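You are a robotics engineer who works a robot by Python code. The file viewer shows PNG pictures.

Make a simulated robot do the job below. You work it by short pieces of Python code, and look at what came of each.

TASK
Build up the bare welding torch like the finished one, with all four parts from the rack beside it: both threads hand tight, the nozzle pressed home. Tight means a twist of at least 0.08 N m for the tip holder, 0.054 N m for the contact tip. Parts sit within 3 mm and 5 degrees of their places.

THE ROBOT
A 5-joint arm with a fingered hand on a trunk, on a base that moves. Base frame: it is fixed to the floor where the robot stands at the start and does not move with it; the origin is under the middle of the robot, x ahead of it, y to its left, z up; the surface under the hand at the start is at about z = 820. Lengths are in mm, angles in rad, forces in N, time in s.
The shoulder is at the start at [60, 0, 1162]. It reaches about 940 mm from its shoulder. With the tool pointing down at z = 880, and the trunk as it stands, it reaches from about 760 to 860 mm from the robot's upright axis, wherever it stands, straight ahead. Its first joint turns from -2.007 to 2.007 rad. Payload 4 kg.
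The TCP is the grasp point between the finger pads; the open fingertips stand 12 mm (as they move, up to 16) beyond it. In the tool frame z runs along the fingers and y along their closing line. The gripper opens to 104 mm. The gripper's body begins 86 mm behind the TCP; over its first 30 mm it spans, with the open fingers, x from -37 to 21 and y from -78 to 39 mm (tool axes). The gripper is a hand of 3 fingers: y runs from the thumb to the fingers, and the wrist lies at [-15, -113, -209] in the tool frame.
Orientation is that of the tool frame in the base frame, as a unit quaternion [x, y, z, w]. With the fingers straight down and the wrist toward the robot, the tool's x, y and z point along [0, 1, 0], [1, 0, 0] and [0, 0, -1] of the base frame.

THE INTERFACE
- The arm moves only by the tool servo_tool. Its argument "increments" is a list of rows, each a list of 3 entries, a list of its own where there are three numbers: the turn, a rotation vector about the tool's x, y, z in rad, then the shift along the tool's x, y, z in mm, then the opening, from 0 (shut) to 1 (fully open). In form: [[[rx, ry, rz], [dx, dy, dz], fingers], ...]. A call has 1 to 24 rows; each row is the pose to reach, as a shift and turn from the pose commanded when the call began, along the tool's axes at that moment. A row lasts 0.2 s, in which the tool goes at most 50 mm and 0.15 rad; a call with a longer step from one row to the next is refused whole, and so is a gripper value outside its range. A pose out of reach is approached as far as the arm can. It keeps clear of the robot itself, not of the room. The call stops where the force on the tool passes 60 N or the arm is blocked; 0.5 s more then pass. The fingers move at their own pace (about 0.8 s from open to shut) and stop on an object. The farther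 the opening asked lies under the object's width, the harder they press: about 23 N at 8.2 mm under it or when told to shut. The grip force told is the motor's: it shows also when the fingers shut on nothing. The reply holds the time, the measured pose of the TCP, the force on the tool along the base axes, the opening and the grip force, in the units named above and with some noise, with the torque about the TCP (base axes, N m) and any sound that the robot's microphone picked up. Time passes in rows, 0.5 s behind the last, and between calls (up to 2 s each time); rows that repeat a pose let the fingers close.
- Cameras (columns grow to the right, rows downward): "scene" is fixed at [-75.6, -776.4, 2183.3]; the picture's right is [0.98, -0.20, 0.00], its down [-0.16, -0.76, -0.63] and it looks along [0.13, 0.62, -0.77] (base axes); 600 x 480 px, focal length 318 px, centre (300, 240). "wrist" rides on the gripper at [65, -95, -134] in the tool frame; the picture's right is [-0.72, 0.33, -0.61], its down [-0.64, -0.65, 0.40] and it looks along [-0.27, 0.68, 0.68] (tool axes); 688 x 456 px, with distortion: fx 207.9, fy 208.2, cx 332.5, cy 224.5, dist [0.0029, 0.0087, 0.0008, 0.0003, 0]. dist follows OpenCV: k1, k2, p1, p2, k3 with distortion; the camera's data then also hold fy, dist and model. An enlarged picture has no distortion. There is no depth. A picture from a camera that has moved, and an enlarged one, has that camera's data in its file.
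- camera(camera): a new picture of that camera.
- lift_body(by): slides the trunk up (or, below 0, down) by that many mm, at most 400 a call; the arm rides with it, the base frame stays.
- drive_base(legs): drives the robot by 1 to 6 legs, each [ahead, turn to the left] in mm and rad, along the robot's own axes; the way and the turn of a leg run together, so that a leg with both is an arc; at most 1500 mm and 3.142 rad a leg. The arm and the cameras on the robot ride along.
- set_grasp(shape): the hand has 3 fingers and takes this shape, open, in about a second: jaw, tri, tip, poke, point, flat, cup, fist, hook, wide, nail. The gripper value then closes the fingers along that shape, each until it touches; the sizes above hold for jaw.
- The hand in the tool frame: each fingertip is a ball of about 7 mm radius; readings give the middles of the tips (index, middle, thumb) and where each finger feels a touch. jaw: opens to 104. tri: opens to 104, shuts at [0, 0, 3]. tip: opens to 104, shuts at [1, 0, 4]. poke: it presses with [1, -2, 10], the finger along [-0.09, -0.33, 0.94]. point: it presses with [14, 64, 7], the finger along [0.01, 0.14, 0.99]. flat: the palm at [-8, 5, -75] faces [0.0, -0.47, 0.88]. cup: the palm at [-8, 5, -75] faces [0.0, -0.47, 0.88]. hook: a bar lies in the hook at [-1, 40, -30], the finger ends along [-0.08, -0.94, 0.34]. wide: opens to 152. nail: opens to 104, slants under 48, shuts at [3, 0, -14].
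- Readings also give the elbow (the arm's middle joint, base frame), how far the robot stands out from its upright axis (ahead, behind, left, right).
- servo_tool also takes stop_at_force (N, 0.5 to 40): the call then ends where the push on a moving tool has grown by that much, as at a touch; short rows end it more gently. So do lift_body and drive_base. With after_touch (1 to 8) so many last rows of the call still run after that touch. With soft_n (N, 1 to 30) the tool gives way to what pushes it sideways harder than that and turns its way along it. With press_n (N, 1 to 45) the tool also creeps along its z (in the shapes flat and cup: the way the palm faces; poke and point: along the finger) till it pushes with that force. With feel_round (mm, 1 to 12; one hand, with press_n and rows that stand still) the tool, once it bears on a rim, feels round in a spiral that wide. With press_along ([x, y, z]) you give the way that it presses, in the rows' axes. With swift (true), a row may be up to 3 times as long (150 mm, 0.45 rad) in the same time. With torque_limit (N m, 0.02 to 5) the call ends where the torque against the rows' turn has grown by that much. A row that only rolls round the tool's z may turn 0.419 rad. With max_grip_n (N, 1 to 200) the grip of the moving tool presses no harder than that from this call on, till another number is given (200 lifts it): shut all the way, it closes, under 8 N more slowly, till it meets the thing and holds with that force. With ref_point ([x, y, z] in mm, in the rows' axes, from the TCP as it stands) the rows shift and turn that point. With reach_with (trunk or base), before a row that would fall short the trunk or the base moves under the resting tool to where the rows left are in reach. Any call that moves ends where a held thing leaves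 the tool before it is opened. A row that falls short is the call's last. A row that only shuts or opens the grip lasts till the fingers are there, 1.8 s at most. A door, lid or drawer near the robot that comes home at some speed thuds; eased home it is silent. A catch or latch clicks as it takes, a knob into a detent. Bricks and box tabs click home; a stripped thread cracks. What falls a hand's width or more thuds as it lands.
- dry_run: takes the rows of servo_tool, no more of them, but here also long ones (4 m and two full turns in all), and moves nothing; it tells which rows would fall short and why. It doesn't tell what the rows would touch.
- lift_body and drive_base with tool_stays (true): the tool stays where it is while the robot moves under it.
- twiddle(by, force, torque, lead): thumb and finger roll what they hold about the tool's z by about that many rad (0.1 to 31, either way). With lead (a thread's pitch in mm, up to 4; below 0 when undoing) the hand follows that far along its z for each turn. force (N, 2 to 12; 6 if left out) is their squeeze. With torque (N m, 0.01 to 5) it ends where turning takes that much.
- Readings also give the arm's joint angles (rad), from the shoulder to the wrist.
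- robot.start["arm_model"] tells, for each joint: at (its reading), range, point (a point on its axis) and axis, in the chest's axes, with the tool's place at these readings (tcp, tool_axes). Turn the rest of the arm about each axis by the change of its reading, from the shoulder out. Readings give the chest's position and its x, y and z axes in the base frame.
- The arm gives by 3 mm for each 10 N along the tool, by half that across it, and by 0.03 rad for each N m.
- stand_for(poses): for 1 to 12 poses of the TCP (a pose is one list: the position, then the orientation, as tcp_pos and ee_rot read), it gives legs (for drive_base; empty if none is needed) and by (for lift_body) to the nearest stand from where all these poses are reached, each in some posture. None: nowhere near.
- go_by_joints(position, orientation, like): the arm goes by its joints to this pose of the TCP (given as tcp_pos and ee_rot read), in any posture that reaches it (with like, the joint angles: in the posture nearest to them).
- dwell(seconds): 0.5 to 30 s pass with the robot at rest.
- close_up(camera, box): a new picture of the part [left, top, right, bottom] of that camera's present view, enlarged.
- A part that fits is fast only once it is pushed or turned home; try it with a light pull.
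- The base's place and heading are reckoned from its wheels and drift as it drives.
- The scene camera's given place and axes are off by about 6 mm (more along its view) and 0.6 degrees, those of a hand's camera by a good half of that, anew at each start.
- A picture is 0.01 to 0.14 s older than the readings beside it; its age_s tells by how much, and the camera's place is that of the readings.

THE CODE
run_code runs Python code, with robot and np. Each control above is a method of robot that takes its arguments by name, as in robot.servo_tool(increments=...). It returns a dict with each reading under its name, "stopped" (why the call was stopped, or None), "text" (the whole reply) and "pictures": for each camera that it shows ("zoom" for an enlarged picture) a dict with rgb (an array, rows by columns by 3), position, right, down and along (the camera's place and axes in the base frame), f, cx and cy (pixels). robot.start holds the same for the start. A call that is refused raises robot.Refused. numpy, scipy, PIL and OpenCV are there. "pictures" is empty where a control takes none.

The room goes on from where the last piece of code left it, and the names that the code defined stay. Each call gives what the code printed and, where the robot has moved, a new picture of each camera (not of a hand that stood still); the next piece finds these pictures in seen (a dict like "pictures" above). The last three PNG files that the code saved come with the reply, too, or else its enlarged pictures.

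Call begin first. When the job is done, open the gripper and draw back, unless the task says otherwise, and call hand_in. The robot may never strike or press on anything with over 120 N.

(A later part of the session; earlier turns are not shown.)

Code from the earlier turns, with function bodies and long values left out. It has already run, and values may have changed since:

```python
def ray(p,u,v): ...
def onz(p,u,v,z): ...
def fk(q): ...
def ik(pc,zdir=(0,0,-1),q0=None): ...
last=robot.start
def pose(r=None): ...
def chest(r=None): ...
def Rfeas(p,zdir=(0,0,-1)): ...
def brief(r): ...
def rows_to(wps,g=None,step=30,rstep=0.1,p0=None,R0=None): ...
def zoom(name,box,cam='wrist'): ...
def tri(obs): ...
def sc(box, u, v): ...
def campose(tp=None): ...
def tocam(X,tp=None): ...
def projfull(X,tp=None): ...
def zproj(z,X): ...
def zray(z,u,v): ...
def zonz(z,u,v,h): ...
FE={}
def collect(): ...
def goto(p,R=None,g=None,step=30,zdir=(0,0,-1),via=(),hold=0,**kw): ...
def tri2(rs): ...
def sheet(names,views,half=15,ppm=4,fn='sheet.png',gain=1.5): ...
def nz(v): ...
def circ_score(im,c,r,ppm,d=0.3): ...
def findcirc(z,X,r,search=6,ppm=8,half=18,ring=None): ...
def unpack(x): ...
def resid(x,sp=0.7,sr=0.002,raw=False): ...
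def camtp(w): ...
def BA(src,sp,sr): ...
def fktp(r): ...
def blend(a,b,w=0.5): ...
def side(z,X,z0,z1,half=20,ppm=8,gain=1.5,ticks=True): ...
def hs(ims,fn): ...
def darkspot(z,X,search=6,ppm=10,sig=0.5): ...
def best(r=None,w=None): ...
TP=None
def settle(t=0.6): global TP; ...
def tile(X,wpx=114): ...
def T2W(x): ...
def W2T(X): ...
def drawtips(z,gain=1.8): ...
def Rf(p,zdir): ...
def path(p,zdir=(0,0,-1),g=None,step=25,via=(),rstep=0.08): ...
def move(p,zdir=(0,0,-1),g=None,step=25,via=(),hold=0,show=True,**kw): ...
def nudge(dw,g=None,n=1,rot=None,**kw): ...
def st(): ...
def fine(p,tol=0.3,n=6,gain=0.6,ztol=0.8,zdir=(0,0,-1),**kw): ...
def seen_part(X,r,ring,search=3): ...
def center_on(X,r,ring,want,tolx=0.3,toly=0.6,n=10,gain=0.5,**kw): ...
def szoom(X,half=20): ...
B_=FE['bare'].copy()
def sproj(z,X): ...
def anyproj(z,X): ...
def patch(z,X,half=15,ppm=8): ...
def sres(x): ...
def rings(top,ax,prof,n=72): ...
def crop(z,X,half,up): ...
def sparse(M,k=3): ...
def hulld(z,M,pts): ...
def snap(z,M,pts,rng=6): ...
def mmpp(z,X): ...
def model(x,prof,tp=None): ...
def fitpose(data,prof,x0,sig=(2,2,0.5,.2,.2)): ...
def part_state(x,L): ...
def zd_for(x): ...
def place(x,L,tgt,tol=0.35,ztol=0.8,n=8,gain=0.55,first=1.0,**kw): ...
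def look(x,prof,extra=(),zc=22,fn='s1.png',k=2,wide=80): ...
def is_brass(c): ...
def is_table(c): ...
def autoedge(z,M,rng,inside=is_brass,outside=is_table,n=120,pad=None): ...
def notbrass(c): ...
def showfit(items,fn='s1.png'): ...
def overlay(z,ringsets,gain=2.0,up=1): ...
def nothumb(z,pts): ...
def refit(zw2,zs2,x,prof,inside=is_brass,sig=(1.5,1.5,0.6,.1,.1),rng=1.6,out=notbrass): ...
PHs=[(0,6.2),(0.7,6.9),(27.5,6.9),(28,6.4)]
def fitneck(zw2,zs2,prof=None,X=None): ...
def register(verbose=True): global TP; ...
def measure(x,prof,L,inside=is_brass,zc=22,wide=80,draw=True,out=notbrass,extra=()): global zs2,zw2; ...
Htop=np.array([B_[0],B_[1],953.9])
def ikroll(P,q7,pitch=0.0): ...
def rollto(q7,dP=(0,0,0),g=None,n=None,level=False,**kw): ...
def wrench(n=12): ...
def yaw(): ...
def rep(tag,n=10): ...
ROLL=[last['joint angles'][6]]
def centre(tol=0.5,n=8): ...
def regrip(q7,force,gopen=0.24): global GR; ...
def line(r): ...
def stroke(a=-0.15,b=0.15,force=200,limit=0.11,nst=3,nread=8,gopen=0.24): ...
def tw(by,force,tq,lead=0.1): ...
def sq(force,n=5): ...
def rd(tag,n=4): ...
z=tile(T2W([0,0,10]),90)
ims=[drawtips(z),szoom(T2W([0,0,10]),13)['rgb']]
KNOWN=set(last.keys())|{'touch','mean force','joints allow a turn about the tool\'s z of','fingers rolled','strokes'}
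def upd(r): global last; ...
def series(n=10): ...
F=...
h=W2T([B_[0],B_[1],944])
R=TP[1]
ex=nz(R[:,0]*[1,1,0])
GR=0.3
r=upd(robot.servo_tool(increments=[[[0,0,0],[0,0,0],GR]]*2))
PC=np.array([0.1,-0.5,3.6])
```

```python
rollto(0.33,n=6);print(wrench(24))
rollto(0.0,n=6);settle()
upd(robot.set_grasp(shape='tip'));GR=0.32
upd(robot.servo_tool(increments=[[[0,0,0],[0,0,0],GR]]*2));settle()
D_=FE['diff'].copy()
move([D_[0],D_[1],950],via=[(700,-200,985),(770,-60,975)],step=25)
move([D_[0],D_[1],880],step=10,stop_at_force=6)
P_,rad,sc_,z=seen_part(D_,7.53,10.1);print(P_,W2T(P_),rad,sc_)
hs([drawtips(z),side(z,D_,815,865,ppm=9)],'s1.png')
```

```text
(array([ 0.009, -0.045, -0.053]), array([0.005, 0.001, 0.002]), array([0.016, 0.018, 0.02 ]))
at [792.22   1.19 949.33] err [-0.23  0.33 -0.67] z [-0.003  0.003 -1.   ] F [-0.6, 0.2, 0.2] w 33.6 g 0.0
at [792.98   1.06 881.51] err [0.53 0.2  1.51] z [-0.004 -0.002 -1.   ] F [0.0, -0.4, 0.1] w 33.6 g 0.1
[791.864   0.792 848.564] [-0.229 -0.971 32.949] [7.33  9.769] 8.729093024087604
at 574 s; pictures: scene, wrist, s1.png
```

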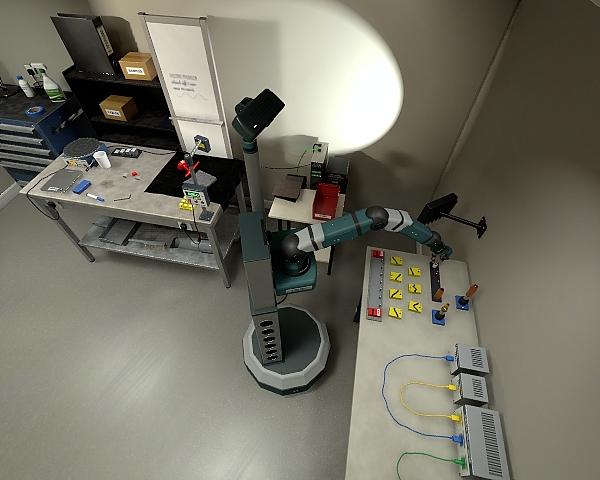

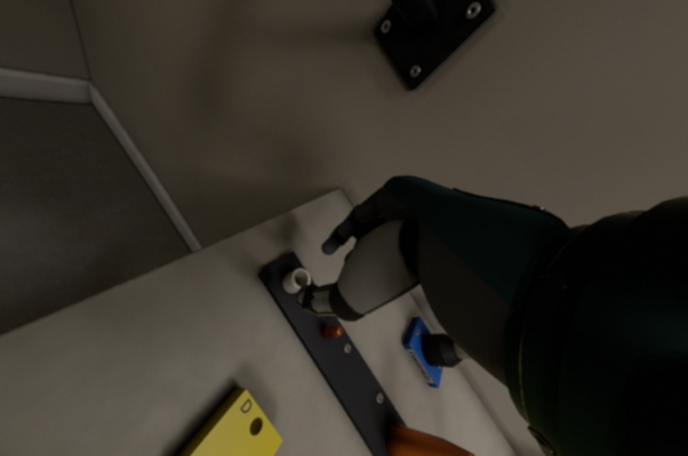

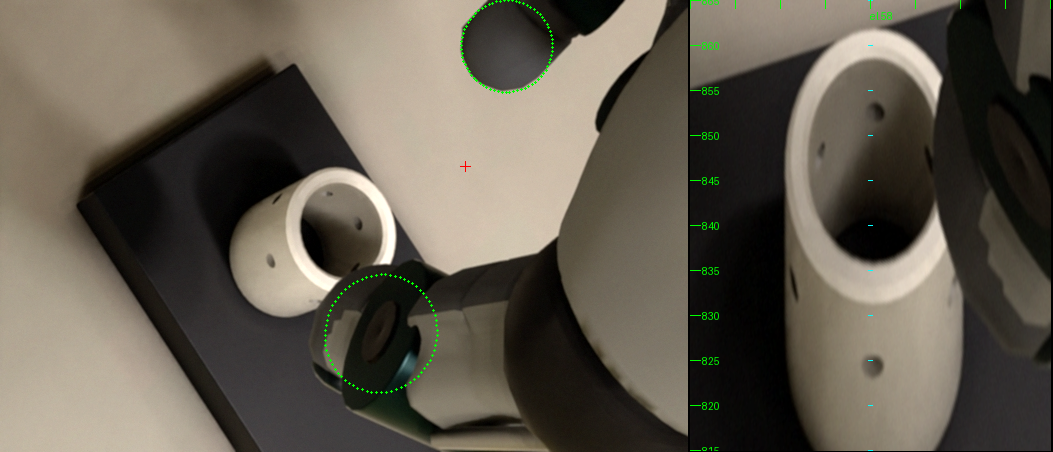

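```python
tgt=np.array([792.2,0.85,845.5])
nudge(tgt-TP[0],n=9,stop_at_force=4);st()
z=center_on(D_,7.4,9.9,np.array([0.4,0.0,-3.0]),tolx=0.45,toly=0.7,n=10)
ims=[drawtips(z)]
GR=0.0
r=upd(robot.servo_tool(increments=[[[0,0,0],[0,0,0],0.0]]*2,max_grip_n=5));line(r);print(r.get('touch'))
settle();z=tile(T2W([0,0,8]),114);ims.append(drawtips(z));hs(ims,'s1.png')
```

```text
TP [793.11   0.58 844.22] z [-0.002 -0.001 -1.   ] F [0.6, 0.2, -0.1] T [0.02, 0.04, -0.07] w 33.6 g 0.1 tips [0.1, 24.7, 4.2] [-0.1, -25.2, 2.9]
0 e [ 0.13 -0.91 -1.34] [7.31 9.77] 8.3 z [-0.002 -0.001 -1.   ] [0.019, 1.173, 0.0, 1.114, 0.0, 0.211, -0.002]
1 e [-0.28  0.15 -1.27] [7.32 9.8 ] 8.1 z [-0.004 -0.002 -1.   ] [0.019, 1.171, 0.0, 1.121, 0.0, 0.208, -0.002]
t 579.8 q7 -0.002 F [0.3, 0.3, -1.0] T [-0.03, 0.0, -0.03] g 4.9 tips [[0.0, 14.0, 4.1], [-9.3, -4.4, -53.3], [0.2, -14.4, 3.4]]  
[[-0.5, 10.5, 3.8], None, [-0.5, -9.1, 3.2]]
at 580 s; pictures: scene, wrist, s1.png
```

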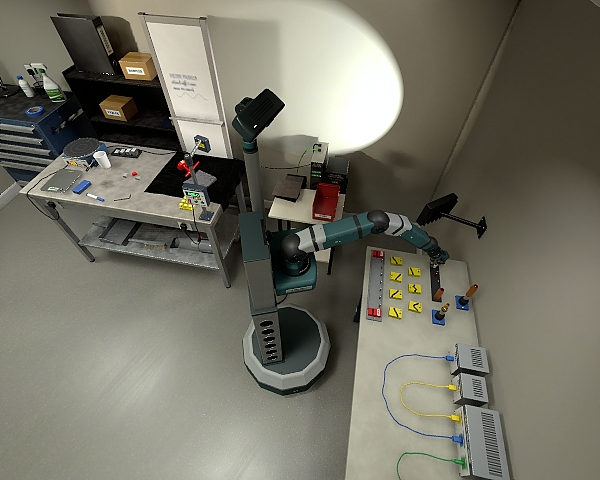

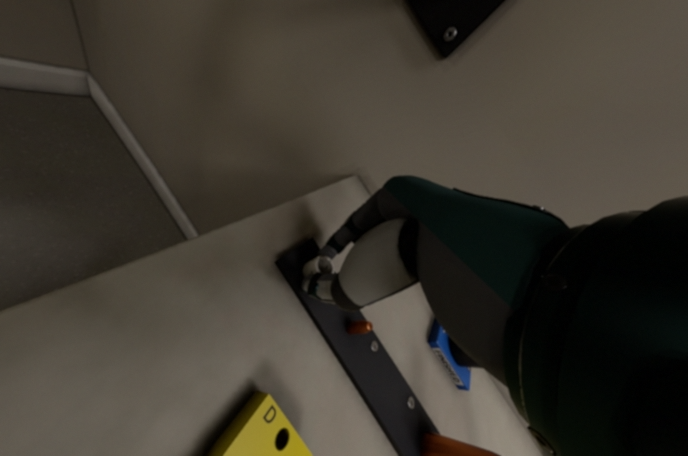

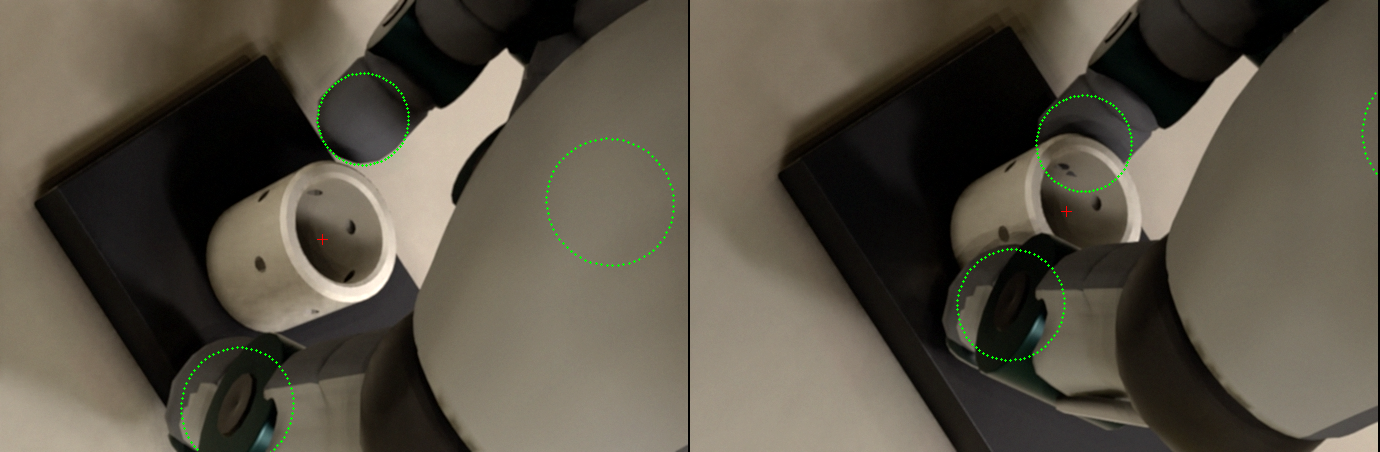

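```python
nudge(np.array([0,0,24.]),n=6,stop_at_force=6);line(last);print(last.get('touch'))
move([B_[0],B_[1],985],via=[(790,0,950),(760,-80,985)],step=20);line(last);print(last.get('touch'))
PD=[(0,9.5),(0.3,9.85),(19.7,9.85),(20,9.6)]
xD=np.array([0.1,0.3,-4.3,0,0])
register();zw2,zs2=look(xD,PD,zc=18)
```

```text
t 582.5 q7 -0.002 F [-0.3, 0.0, -0.1] T [0.01, -0.02, -0.01] g 5.4 tips [[0.0, 14.0, 4.1], [-8.7, -2.8, -57.7], [0.2, -14.4, 3.4]]  
[[-0.4, 9.7, 4.0], None, [1.0, -9.0, 2.6]]
at [ 681.84 -266.97  982.83] err [ 0.45 -0.91 -2.17] z [ 0.003 -0.003 -1.   ] F [0.2, -0.4, 0.6] w 12.6 g 4.9
t 587.5 q7 -0.003 F [0.2, -0.4, 0.6] T [0.01, 0.02, -0.01] g 4.9 tips [[0.0, 14.0, 4.1], [-8.7, -2.8, -57.7], [0.2, -14.4, 3.4]]  
[[0.0, 10.2, 4.1], None, [0.8, -9.1, 3.5]]
reg ['r1', 'r2', 'r3', 'b1', 'f1', 'f2', 'noz'] [0.875 0.128 0.042] [ 0.007 -0.225 -0.128] res 0.6
at 588 s; pictures: scene, wrist, s1.png
```

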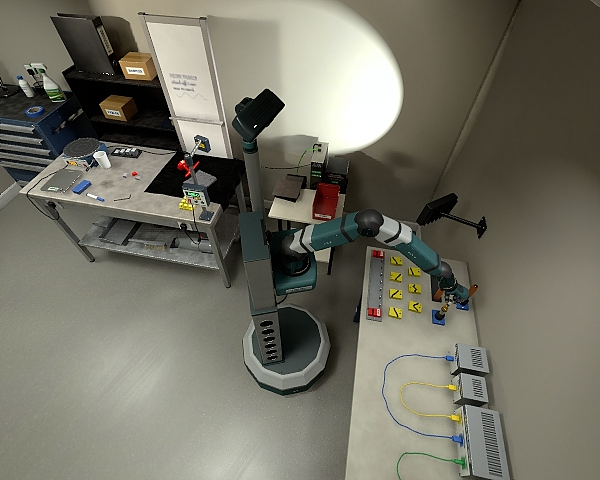

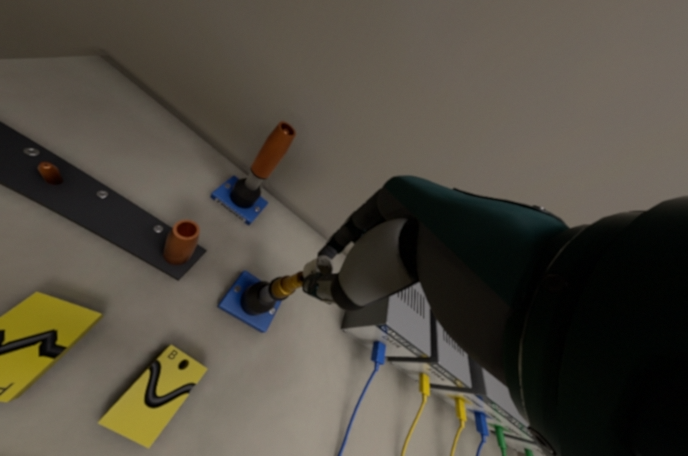

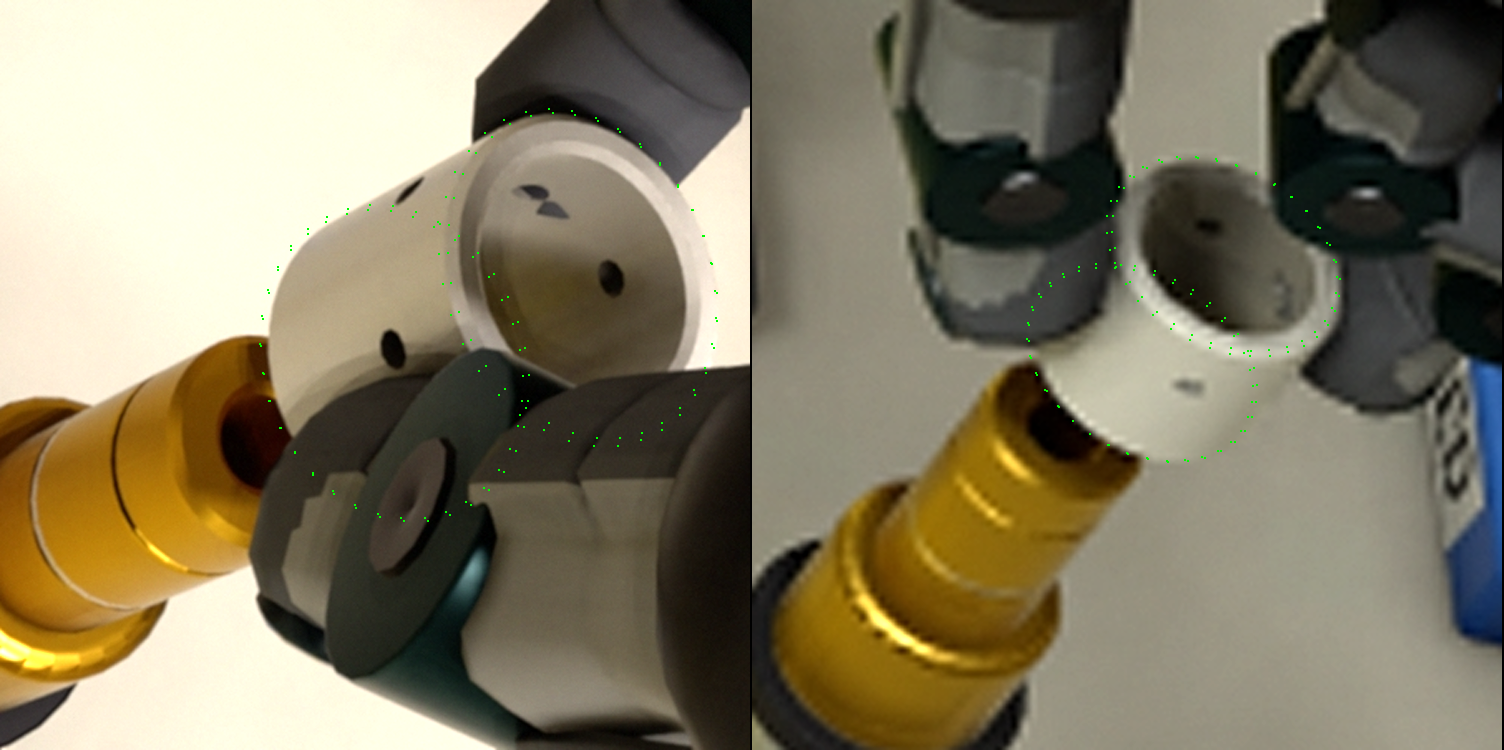

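```python
PD=[(0,9.3),(0.4,9.7),(19.4,9.7),(19.8,9.4)]
def is_white(c): return c.min()>0.6*c.max() and c.mean()>60
anyc=lambda c:True
def measD(draw=True):
    global xD
    xD,b,ax=measure(xD,PD,19.8,inside=is_white,out=anyc,zc=18,draw=draw);return b,ax
b,ax=measD()
A_=np.array([681.38,-265.95,953.9])
nudge(A_+[0,0,3]-b,n=4)
for i in range(7):
    b,ax=measD()
    e=A_+[0,0,2.5]-b
    if np.linalg.norm(e[:2])<0.45:break
    nudge(e*0.6)
```

```text
x [-0.301  0.584 -4.207  0.006 -0.022] 69 64 res 0.61
   end [ 682.85 -267.12  967.31] rel [ 1.46 -1.07 34.28] axis [-0.015  0.011 -1.   ] tips [0.0, 14.0, 4.1] [0.2, -14.4, 3.4]
x [-0.344  0.577 -4.17   0.008 -0.022] 66 61 res 0.52
   end [ 680.33 -266.51  958.12] rel [-1.05 -0.46 25.1 ] axis [-0.015  0.013 -1.   ] tips [0.0, 14.0, 4.1] [0.2, -14.4, 3.4]
x [-0.704  0.66  -4.054 -0.003 -0.015] 67 66 res 0.55
   end [ 680.34 -267.1   956.98] rel [-1.05 -1.04 23.96] axis [-0.013 -0.    -1.   ] tips [0.0, 14.0, 4.1] [-0.9, -15.1, 2.8]
x [-0.36   0.492 -4.121  0.002 -0.018] 69 68 res 0.44
   end [ 681.93 -265.7   956.3 ] rel [ 0.55  0.35 23.28] axis [-0.014  0.006 -1.   ] tips [0.0, 14.0, 4.1] [-0.3, -15.1, 3.1]
x [-0.418  0.515 -4.104  0.005 -0.019] 66 67 res 0.48
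   end [ 681.97 -265.71  956.25] rel [ 0.58  0.35 23.22] axis [-0.013  0.01  -1.   ] tips [0.0, 14.0, 4.1] [-0.3, -15.1, 3.1]
x [-0.352  0.49  -4.09   0.    -0.015] 67 64 res 0.46
   end [ 682.01 -265.75  956.21] rel [ 0.62  0.31 23.19] axis [-0.012  0.004 -1.   ] tips [0.0, 14.0, 4.1] [-0.3, -15.1, 3.1]
x [-0.446  0.562 -4.073  0.007 -0.023] 65 66 res 0.45
   end [ 681.02 -265.48  957.15] rel [-0.37  0.58 24.13] axis [-0.016  0.013 -1.   ] tips [0.0, 14.0, 4.1] [-0.3, -15.1, 3.1]
x [-0.383  0.49  -4.082  0.002 -0.014] 65 65 res 0.5
   end [ 681.13 -265.59  956.02] rel [-0.26  0.46 23.  ] axis [-0.01   0.005 -1.   ] tips [0.0, 14.0, 4.1] [-0.3, -15.1, 3.1]
at 596 s; pictures: scene, wrist, s1.png
```

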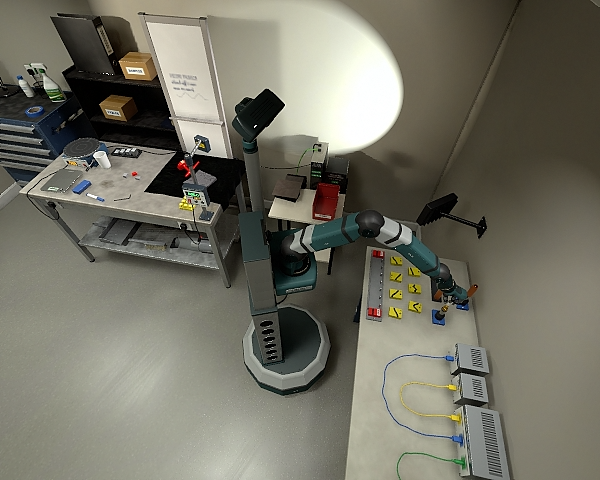

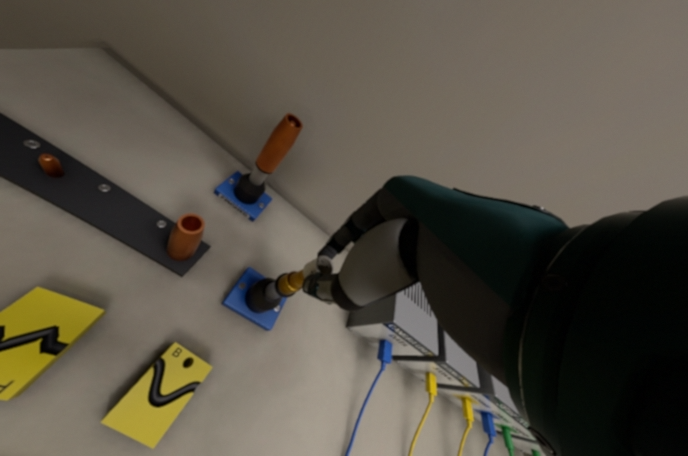

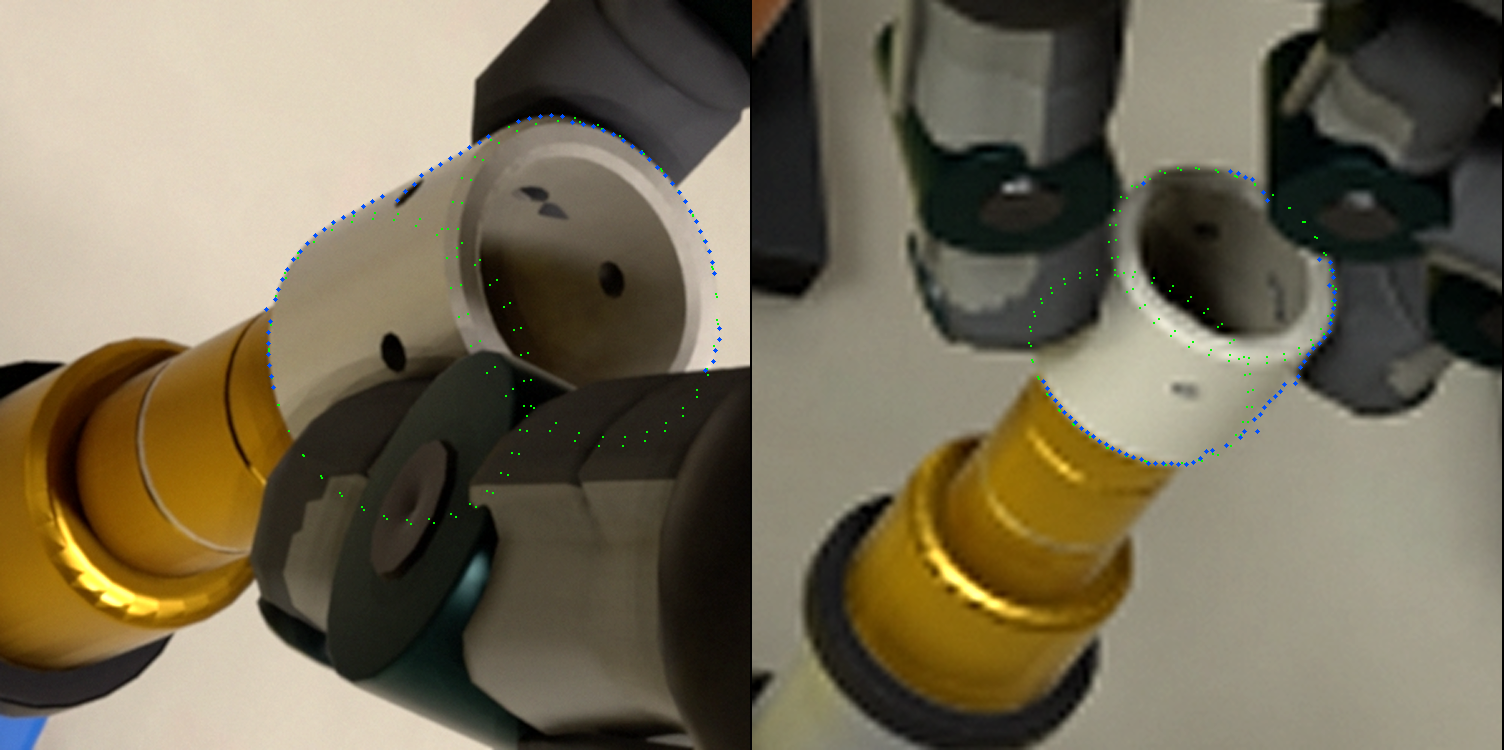

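```python
b,ax=measD(False)
for i in range(16):
    dz=1.8 if b[2]>950 else min(4,max(0.8,b[2]-926.3))
    e=(A_-b)*[0.4,0.4,0]
    nudge(e+[0,0,-dz],n=2,max_grip_n=4)
    b,ax=measD();F=last['mean force'];print('F',F)
    if F[2]>2.0 or b[2]<926.8 or np.linalg.norm(F[:2])>4:break
```

```text
x [-0.373  0.515 -4.083  0.002 -0.018] 66 63 res 0.45
   end [ 681.09 -265.54  956.04] rel [-0.29  0.52 23.01] axis [-0.013  0.007 -1.   ] tips [0.0, 14.0, 4.1] [-0.3, -15.1, 3.1]
x [-0.515  0.642 -4.12   0.006 -0.025] 70 69 res 0.59
   end [ 681.04 -266.59  954.44] rel [-0.35 -0.54 21.42] axis [-0.018  0.012 -1.   ] tips [0.0, 14.0, 4.1] [-0.3, -15.1, 3.1]
F [-0.48, 0.3, -0.35]
x [-0.636  0.675 -4.174  0.025 -0.035] 65 61 res 0.52
   end [ 681.04 -266.26  952.84] rel [-0.35 -0.21 19.81] axis [-0.02   0.034 -0.999] tips [0.0, 14.0, 4.1] [-0.3, -15.1, 3.1]
F [0.06, -0.29, 0.1]
x [-0.621  0.52  -4.093  0.028 -0.018] 64 66 res 0.54
   end [ 681.33 -266.16  951.12] rel [-0.06 -0.1  18.1 ] axis [-0.003  0.03  -1.   ] tips [0.0, 14.0, 4.1] [-0.3, -15.1, 3.1]
F [-0.2, 0.02, -0.08]
x [-0.39   0.654 -4.293  0.013 -0.039] 68 64 res 0.56
   end [ 681.09 -266.16  949.6 ] rel [-0.3  -0.1  16.57] axis [-0.028  0.024 -0.999] tips [0.0, 14.0, 4.1] [-0.3, -15.1, 3.1]
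F [-0.21, 0.04, 0.06]
x [-0.352  0.62  -4.129  0.005 -0.021] 67 70 res 0.72
   end [ 681.56 -265.94  945.82] rel [ 0.17  0.12 12.8 ] axis [-0.015  0.011 -1.   ] tips [0.0, 14.0, 4.1] [-0.3, -15.1, 3.1]
F [-0.41, 0.21, 0.0]
x [-0.303  0.528 -4.207  0.004 -0.018] 65 69 res 0.69
   end [ 681.62 -265.9   940.99] rel [0.23 0.15 7.96] axis [-0.013  0.009 -1.   ] tips [0.0, 14.0, 4.1] [-0.3, -15.1, 3.1]
F [-0.36, -0.02, -0.11]
x [-0.278  0.445 -4.248  0.003 -0.019] 67 68 res 0.5
   end [ 681.55 -265.83  937.26] rel [0.16 0.23 4.24] axis [-0.014  0.008 -1.   ] tips [0.0, 14.0, 4.1] [-0.3, -15.1, 3.1]
F [-0.24, 0.14, -0.34]
x [-0.385  0.39  -4.258 -0.011 -0.019] 58 61 res 0.49
   end [ 681.32 -265.48  933.43] rel [-0.07  0.58  0.41] axis [-0.02  -0.004 -1.   ] tips [0.0, 14.0, 4.1] [-0.3, -15.1, 3.1]
F [-0.72, -0.33, 0.47]
x [-0.488  0.614 -4.25   0.012 -0.028] 34 47 res 0.54
   end [ 681.5  -265.38  928.67] rel [ 0.11  0.68 -4.36] axis [-0.019  0.02  -1.   ] tips [0.0, 14.0, 4.1] [-0.3, -15.1, 3.1]
F [-0.21, -0.03, -0.08]
x [-0.316  0.505 -4.024  0.002 -0.017] 32 47 res 0.52
   end [ 681.45 -266.33  926.27] rel [ 0.06 -0.27 -6.75] axis [-0.013  0.006 -1.   ] tips [0.0, 14.0, 4.1] [-0.3, -15.1, 3.1]
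F [0.08, 0.19, 0.27]
at 609 s; pictures: scene, wrist, s1.png
```

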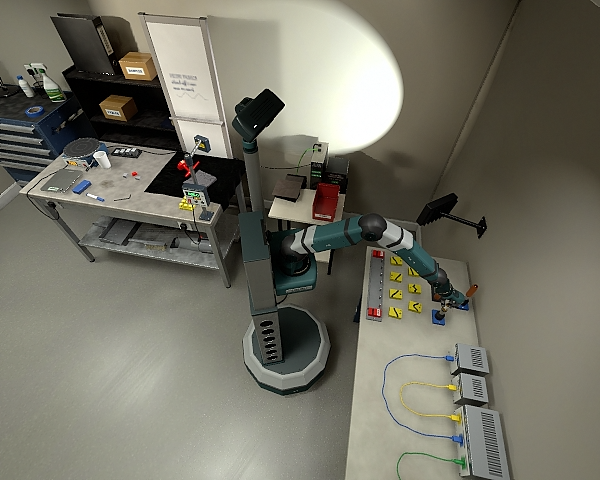

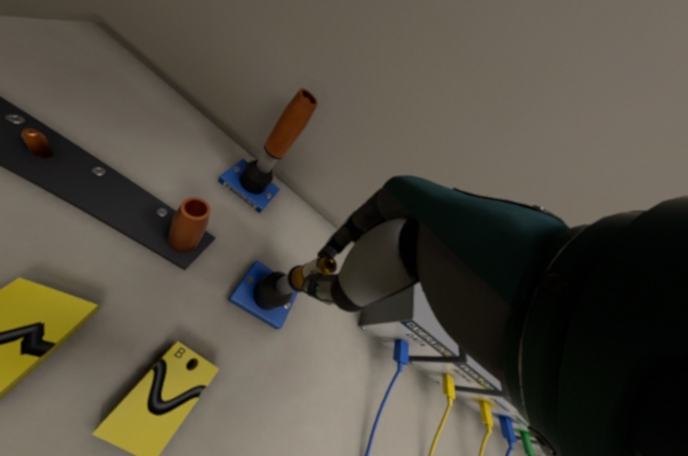

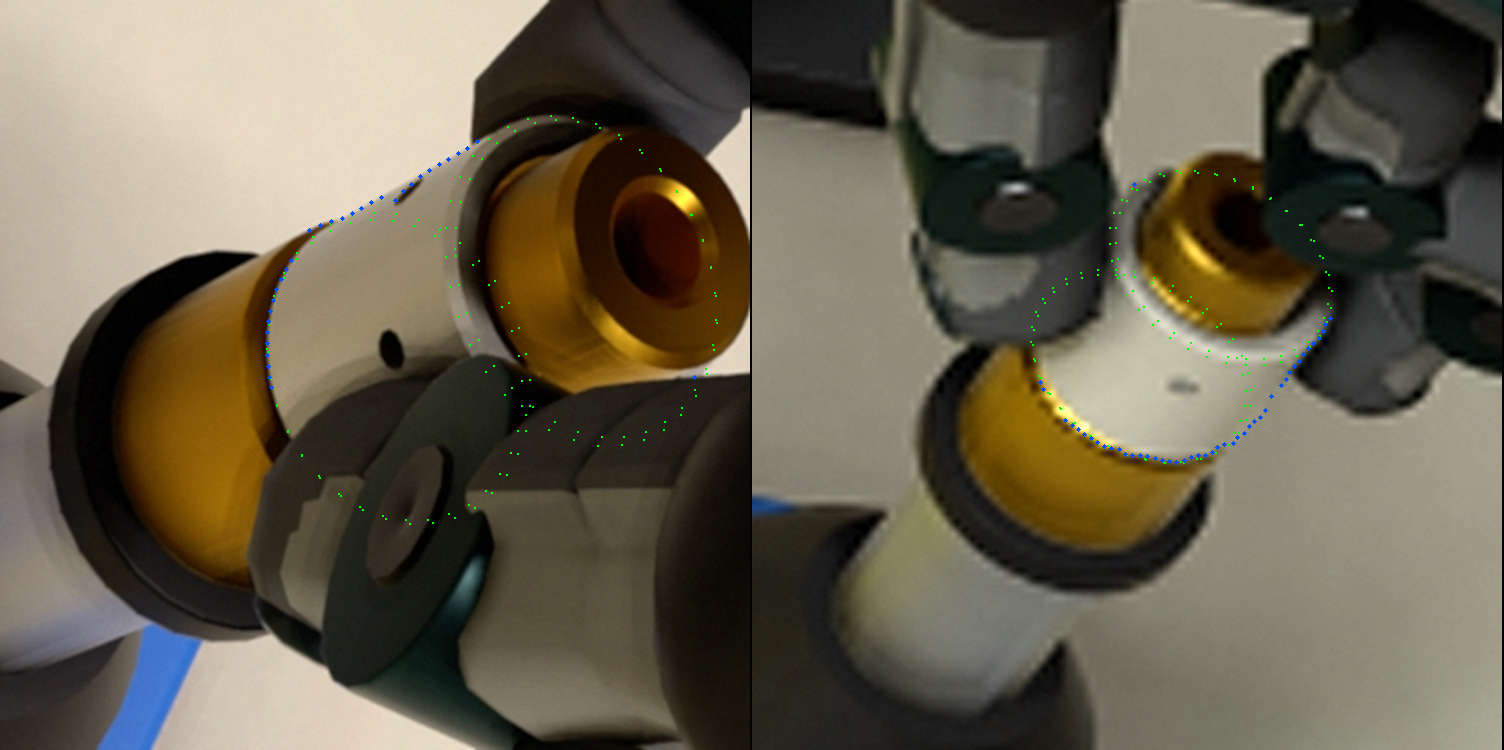

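```python
nudge(np.array([0,0,-1.2]));b,ax=measD(False);print(last['mean force'])
GR=0.3
r=upd(robot.servo_tool(increments=[[[0,0,0],[0,0,0],GR]]*2));settle()
nudge(np.array([0,0,42.]),n=6,stop_at_force=6);register()
xD=np.r_[W2T([681.38,-265.95,945.8]),0,0];xD,b,ax=measure(xD,PD,19.8,inside=is_white,out=anyc,zc=45)
T_=FE['tip'].copy();GR=0.22
move([T_[0],T_[1],950],via=[(740,-130,985)],step=25)
move([T_[0],T_[1],885],step=10,stop_at_force=6)
z=tile(T_+[0,0,-10],70);P_=darkspot(z,T_,2.5);print(P_,W2T(P_))
hs([drawtips(z),side(z,T_,815,865,ppm=10,half=12,gain=2.2)],'s2.png')
```

```text
x [-0.521  0.498 -4.517  0.026 -0.025] 32 49 res 0.45
   end [ 681.44 -266.02  925.84] rel [ 0.05  0.03 -7.19] axis [-0.009  0.03  -0.999] tips [0.0, 14.0, 4.1] [-0.3, -15.1, 3.1]
[-0.27, 0.02, 0.72]
reg ['r1', 'r2', 'r3', 'b1', 'f1', 'f2', 'noz'] [ 1.085 -0.01   1.134] [-0.334 -1.366 -0.018] res 0.5
x [-0.051  0.611 37.498  0.009 -0.015] 64 80 res 0.52
   end [ 681.38 -266.15  925.7 ] rel [-0.01 -0.09 -7.33] axis [-0.007  0.011 -1.   ] tips [0.3, 23.3, 4.7] [-0.1, -23.5, 3.0]
at [770.68 -52.27 952.32] err [0.08 1.56 2.32] z [ 0.     0.003 -1.   ] F [0.3, 1.0, 0.3] w 19.9 g 0.1
at [771.19 -55.22 883.23] err [ 0.59 -1.39 -1.77] z [ 0.001  0.001 -1.   ] F [0.1, -0.1, 0.9] w 19.9 g 0.1
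[770.455 -54.08  854.253] [ 1.027 -0.862 28.973]
at 621 s; pictures: scene, wrist, s1.png, s2.png
```

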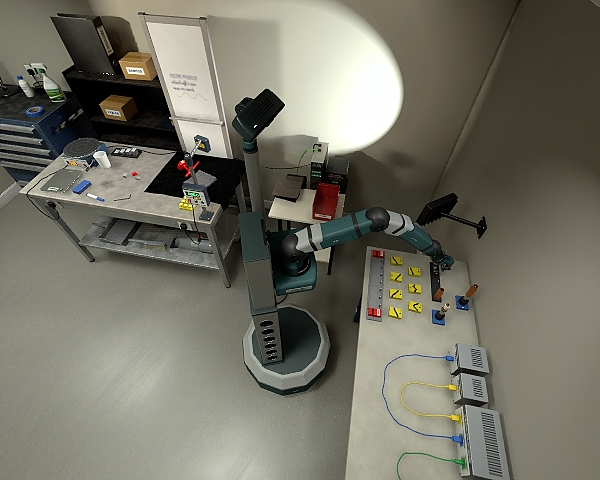

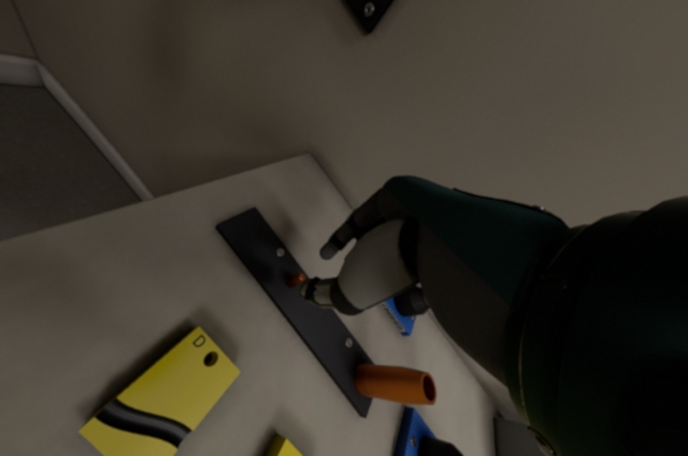

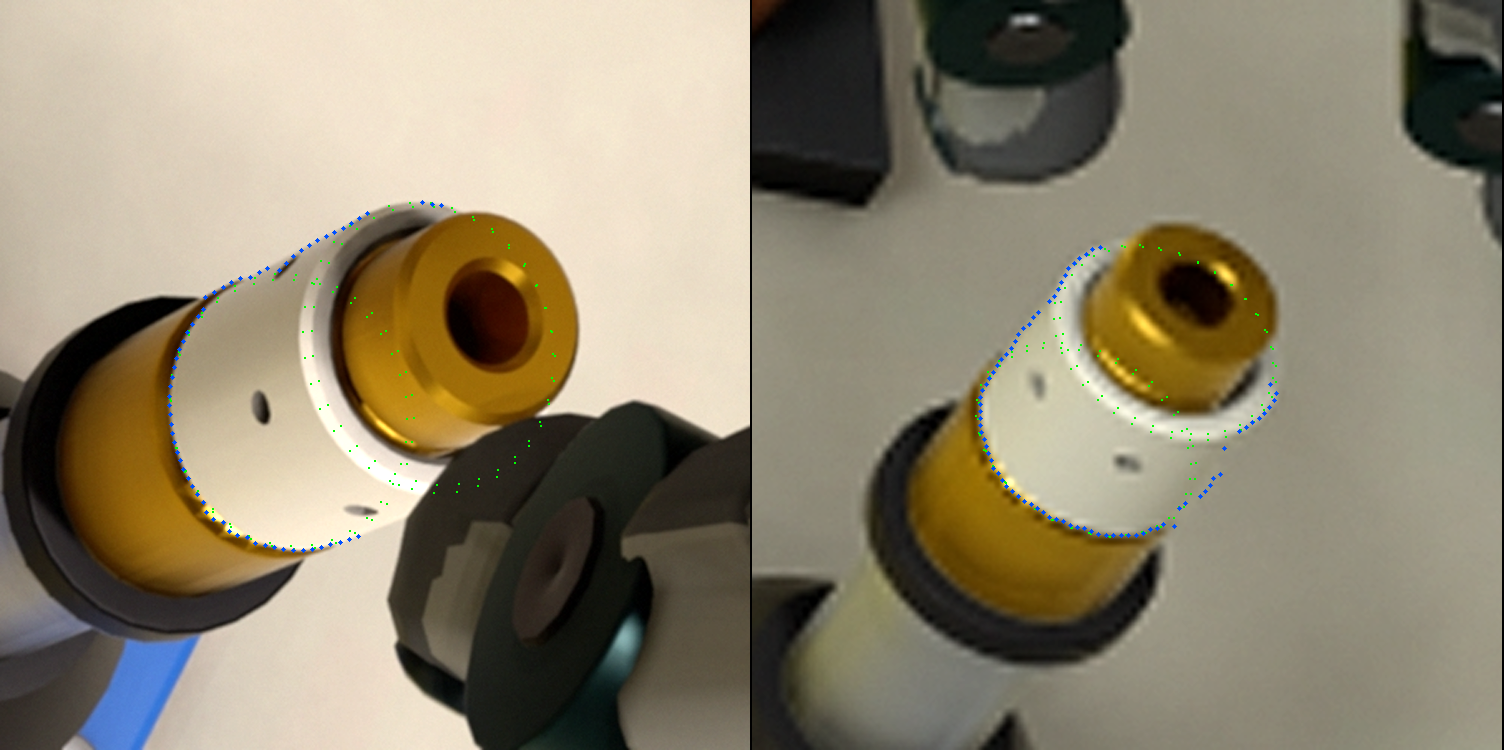

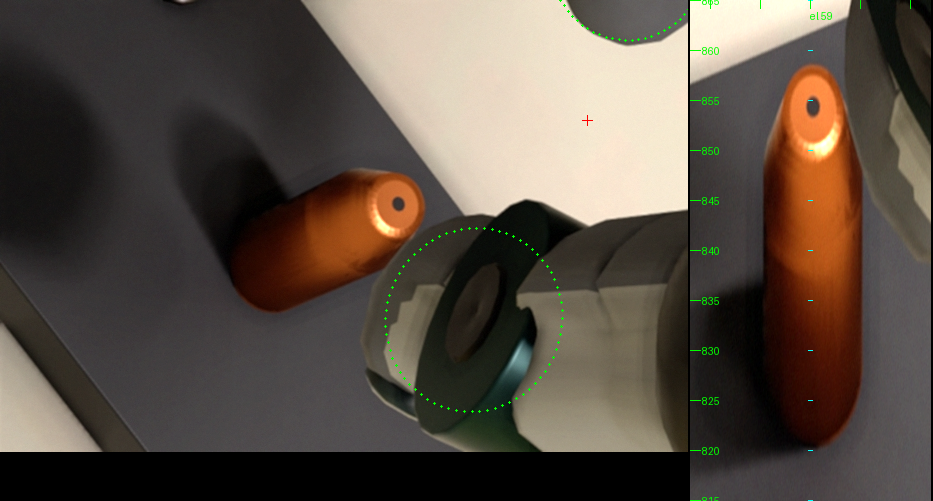

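```python
def center_tip(want,tolx=0.35,toly=0.7,n=12,gain=0.5):
    for i in range(n+1):
        z=tile(T_,90);P_=darkspot(z,T_,2.5);e=W2T(P_)-want
        print(i,'e',e.round(2),'z',TP[1][:,2].round(4))
        if (abs(e[0])<tolx and abs(e[1])<toly and abs(e[2])<1.0) or i==n:break
        nudge(TP[1]@e*gain)
    return z
tgt=np.array([770.4,-53.9,845.0])
nudge(tgt-TP[0],n=10,stop_at_force=4);st()
z=center_tip(np.array([0.3,-0.1,-9.3]))
ims=[drawtips(z,2.2)]
hs(ims,'s1.png')
```

```text
TP [771.3  -54.86 845.48] z [ 0.001  0.001 -1.   ] F [0.6, 0.5, 0.2] T [-0.03, -0.03, 0.0] w 19.9 g 0.0 tips [1.0, 18.9, 4.0] [0.1, -18.6, 4.0]
0 e [ 0.54 -1.43  0.53] z [ 0.001  0.001 -1.   ]
1 e [ 0.31 -0.13  0.88] z [-0.     0.001 -1.   ]
at 625 s; pictures: scene, wrist, s1.png
```

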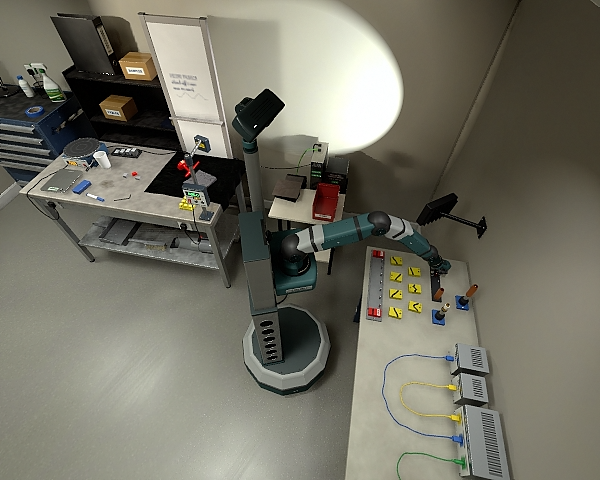

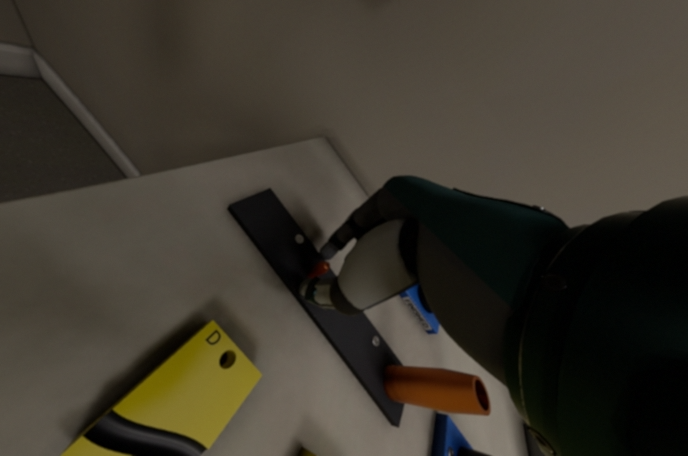

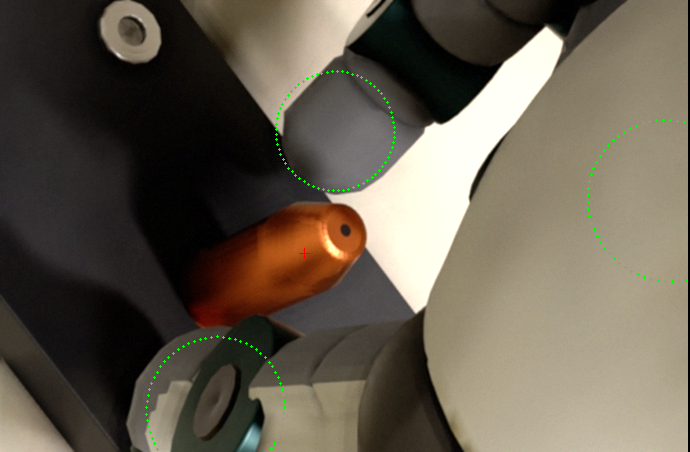

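```python
GR=0.0
r=upd(robot.servo_tool(increments=[[[0,0,0],[0,0,0],0.0]]*2,max_grip_n=5));line(r);print(r.get('touch'))
settle();z=tile(T2W([0,0,5]),80);ims=[drawtips(z,2.2)]
nudge(np.array([0,0,24.]),n=8,stop_at_force=6);line(last);print(last.get('touch'))
z=tile(T2W([0,0,8]),80);ims.append(drawtips(z,2.2));hs(ims,'s1.png')
hs([szoom(T2W([0,0,10]),14)['rgb']],'s2.png')
```

```text
t 626.9 q7 0.002 F [-0.6, 1.0, 0.2] T [0.03, 0.02, 0.01] g 4.6 tips [[1.2, 9.3, 4.3], [-7.9, -3.8, -53.1], [0.7, -10.0, 3.2]]  
[[0.0, 4.9, 3.9], None, [-0.8, -4.8, 2.8]]
t 630.1 q7 0.003 F [-0.7, 0.2, -0.2] T [0.0, -0.03, 0.04] g 5.1 tips [[0.6, 9.5, 5.9], [-8.0, -2.8, -57.4], [0.6, -9.8, 3.2]]  
[[0.4, 5.1, 3.9], None, [0.7, -4.3, 3.4]]
at 630 s; pictures: scene, wrist, s1.png, s2.png
```

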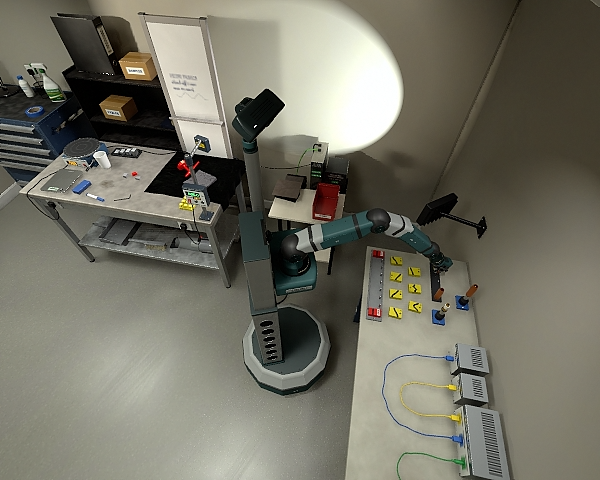

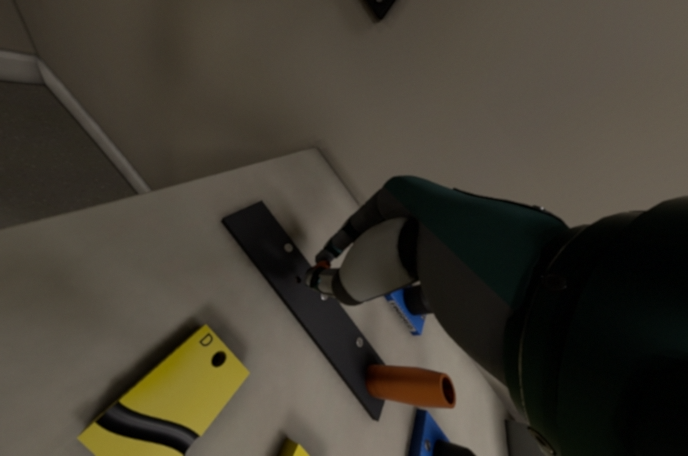

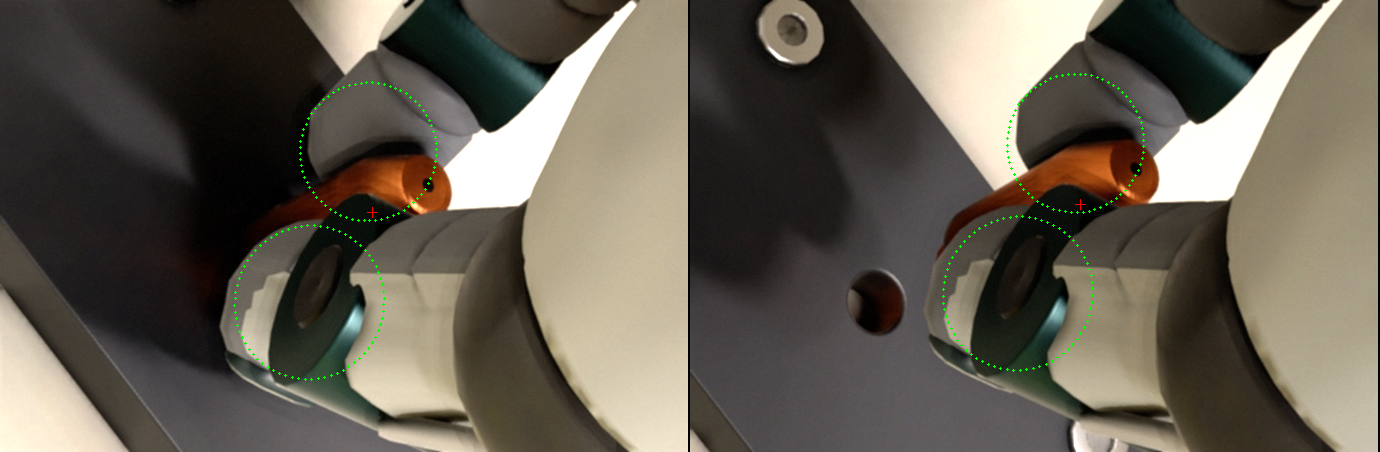

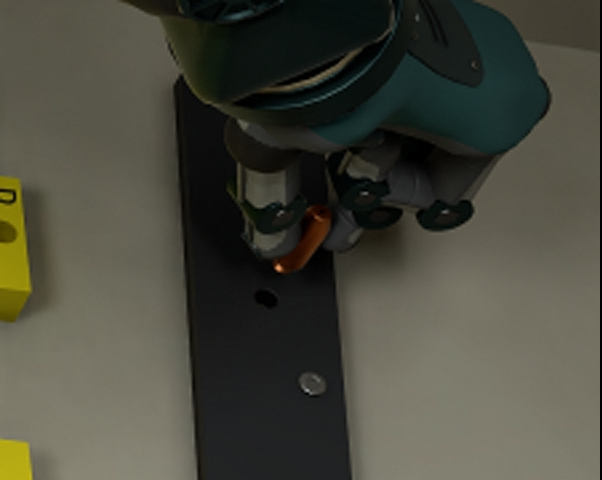

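```python
move([B_[0],B_[1],995],via=[(768,-55,950),(745,-120,995)],step=20);line(last);print(last.get('touch'))
PT=[(0,2.5),(0.5,3.0),(7.8,4.85),(25.4,4.85),(25.8,4.5)]
xT=np.array([0.6,0.5,-8.4,0,-0.03])
register();zw2,zs2=look(xT,PT+[(32,3)],zc=14)
```

```text
at [ 681.63 -266.03  995.55] err [0.24 0.03 0.55] z [ 0.004 -0.004 -1.   ] F [0.3, 0.0, -0.7] w 3.6 g 5.3
t 634.6 q7 -0.003 F [0.3, 0.0, -0.7] T [-0.01, 0.01, 0.02] g 5.3 tips [[1.4, 9.4, 3.6], [-8.0, -2.8, -57.4], [-0.7, -10.4, 3.4]]  
[[0.7, 6.0, 4.4], None, [0.9, -4.2, 2.8]]
reg ['r1', 'r2', 'r3', 'b1', 'f1', 'f2', 'noz', 'fin'] [ 0.726 -0.016 -0.207] [-0.387  0.221 -0.1  ] res 0.7
at 635 s; pictures: scene, wrist, s1.png
```

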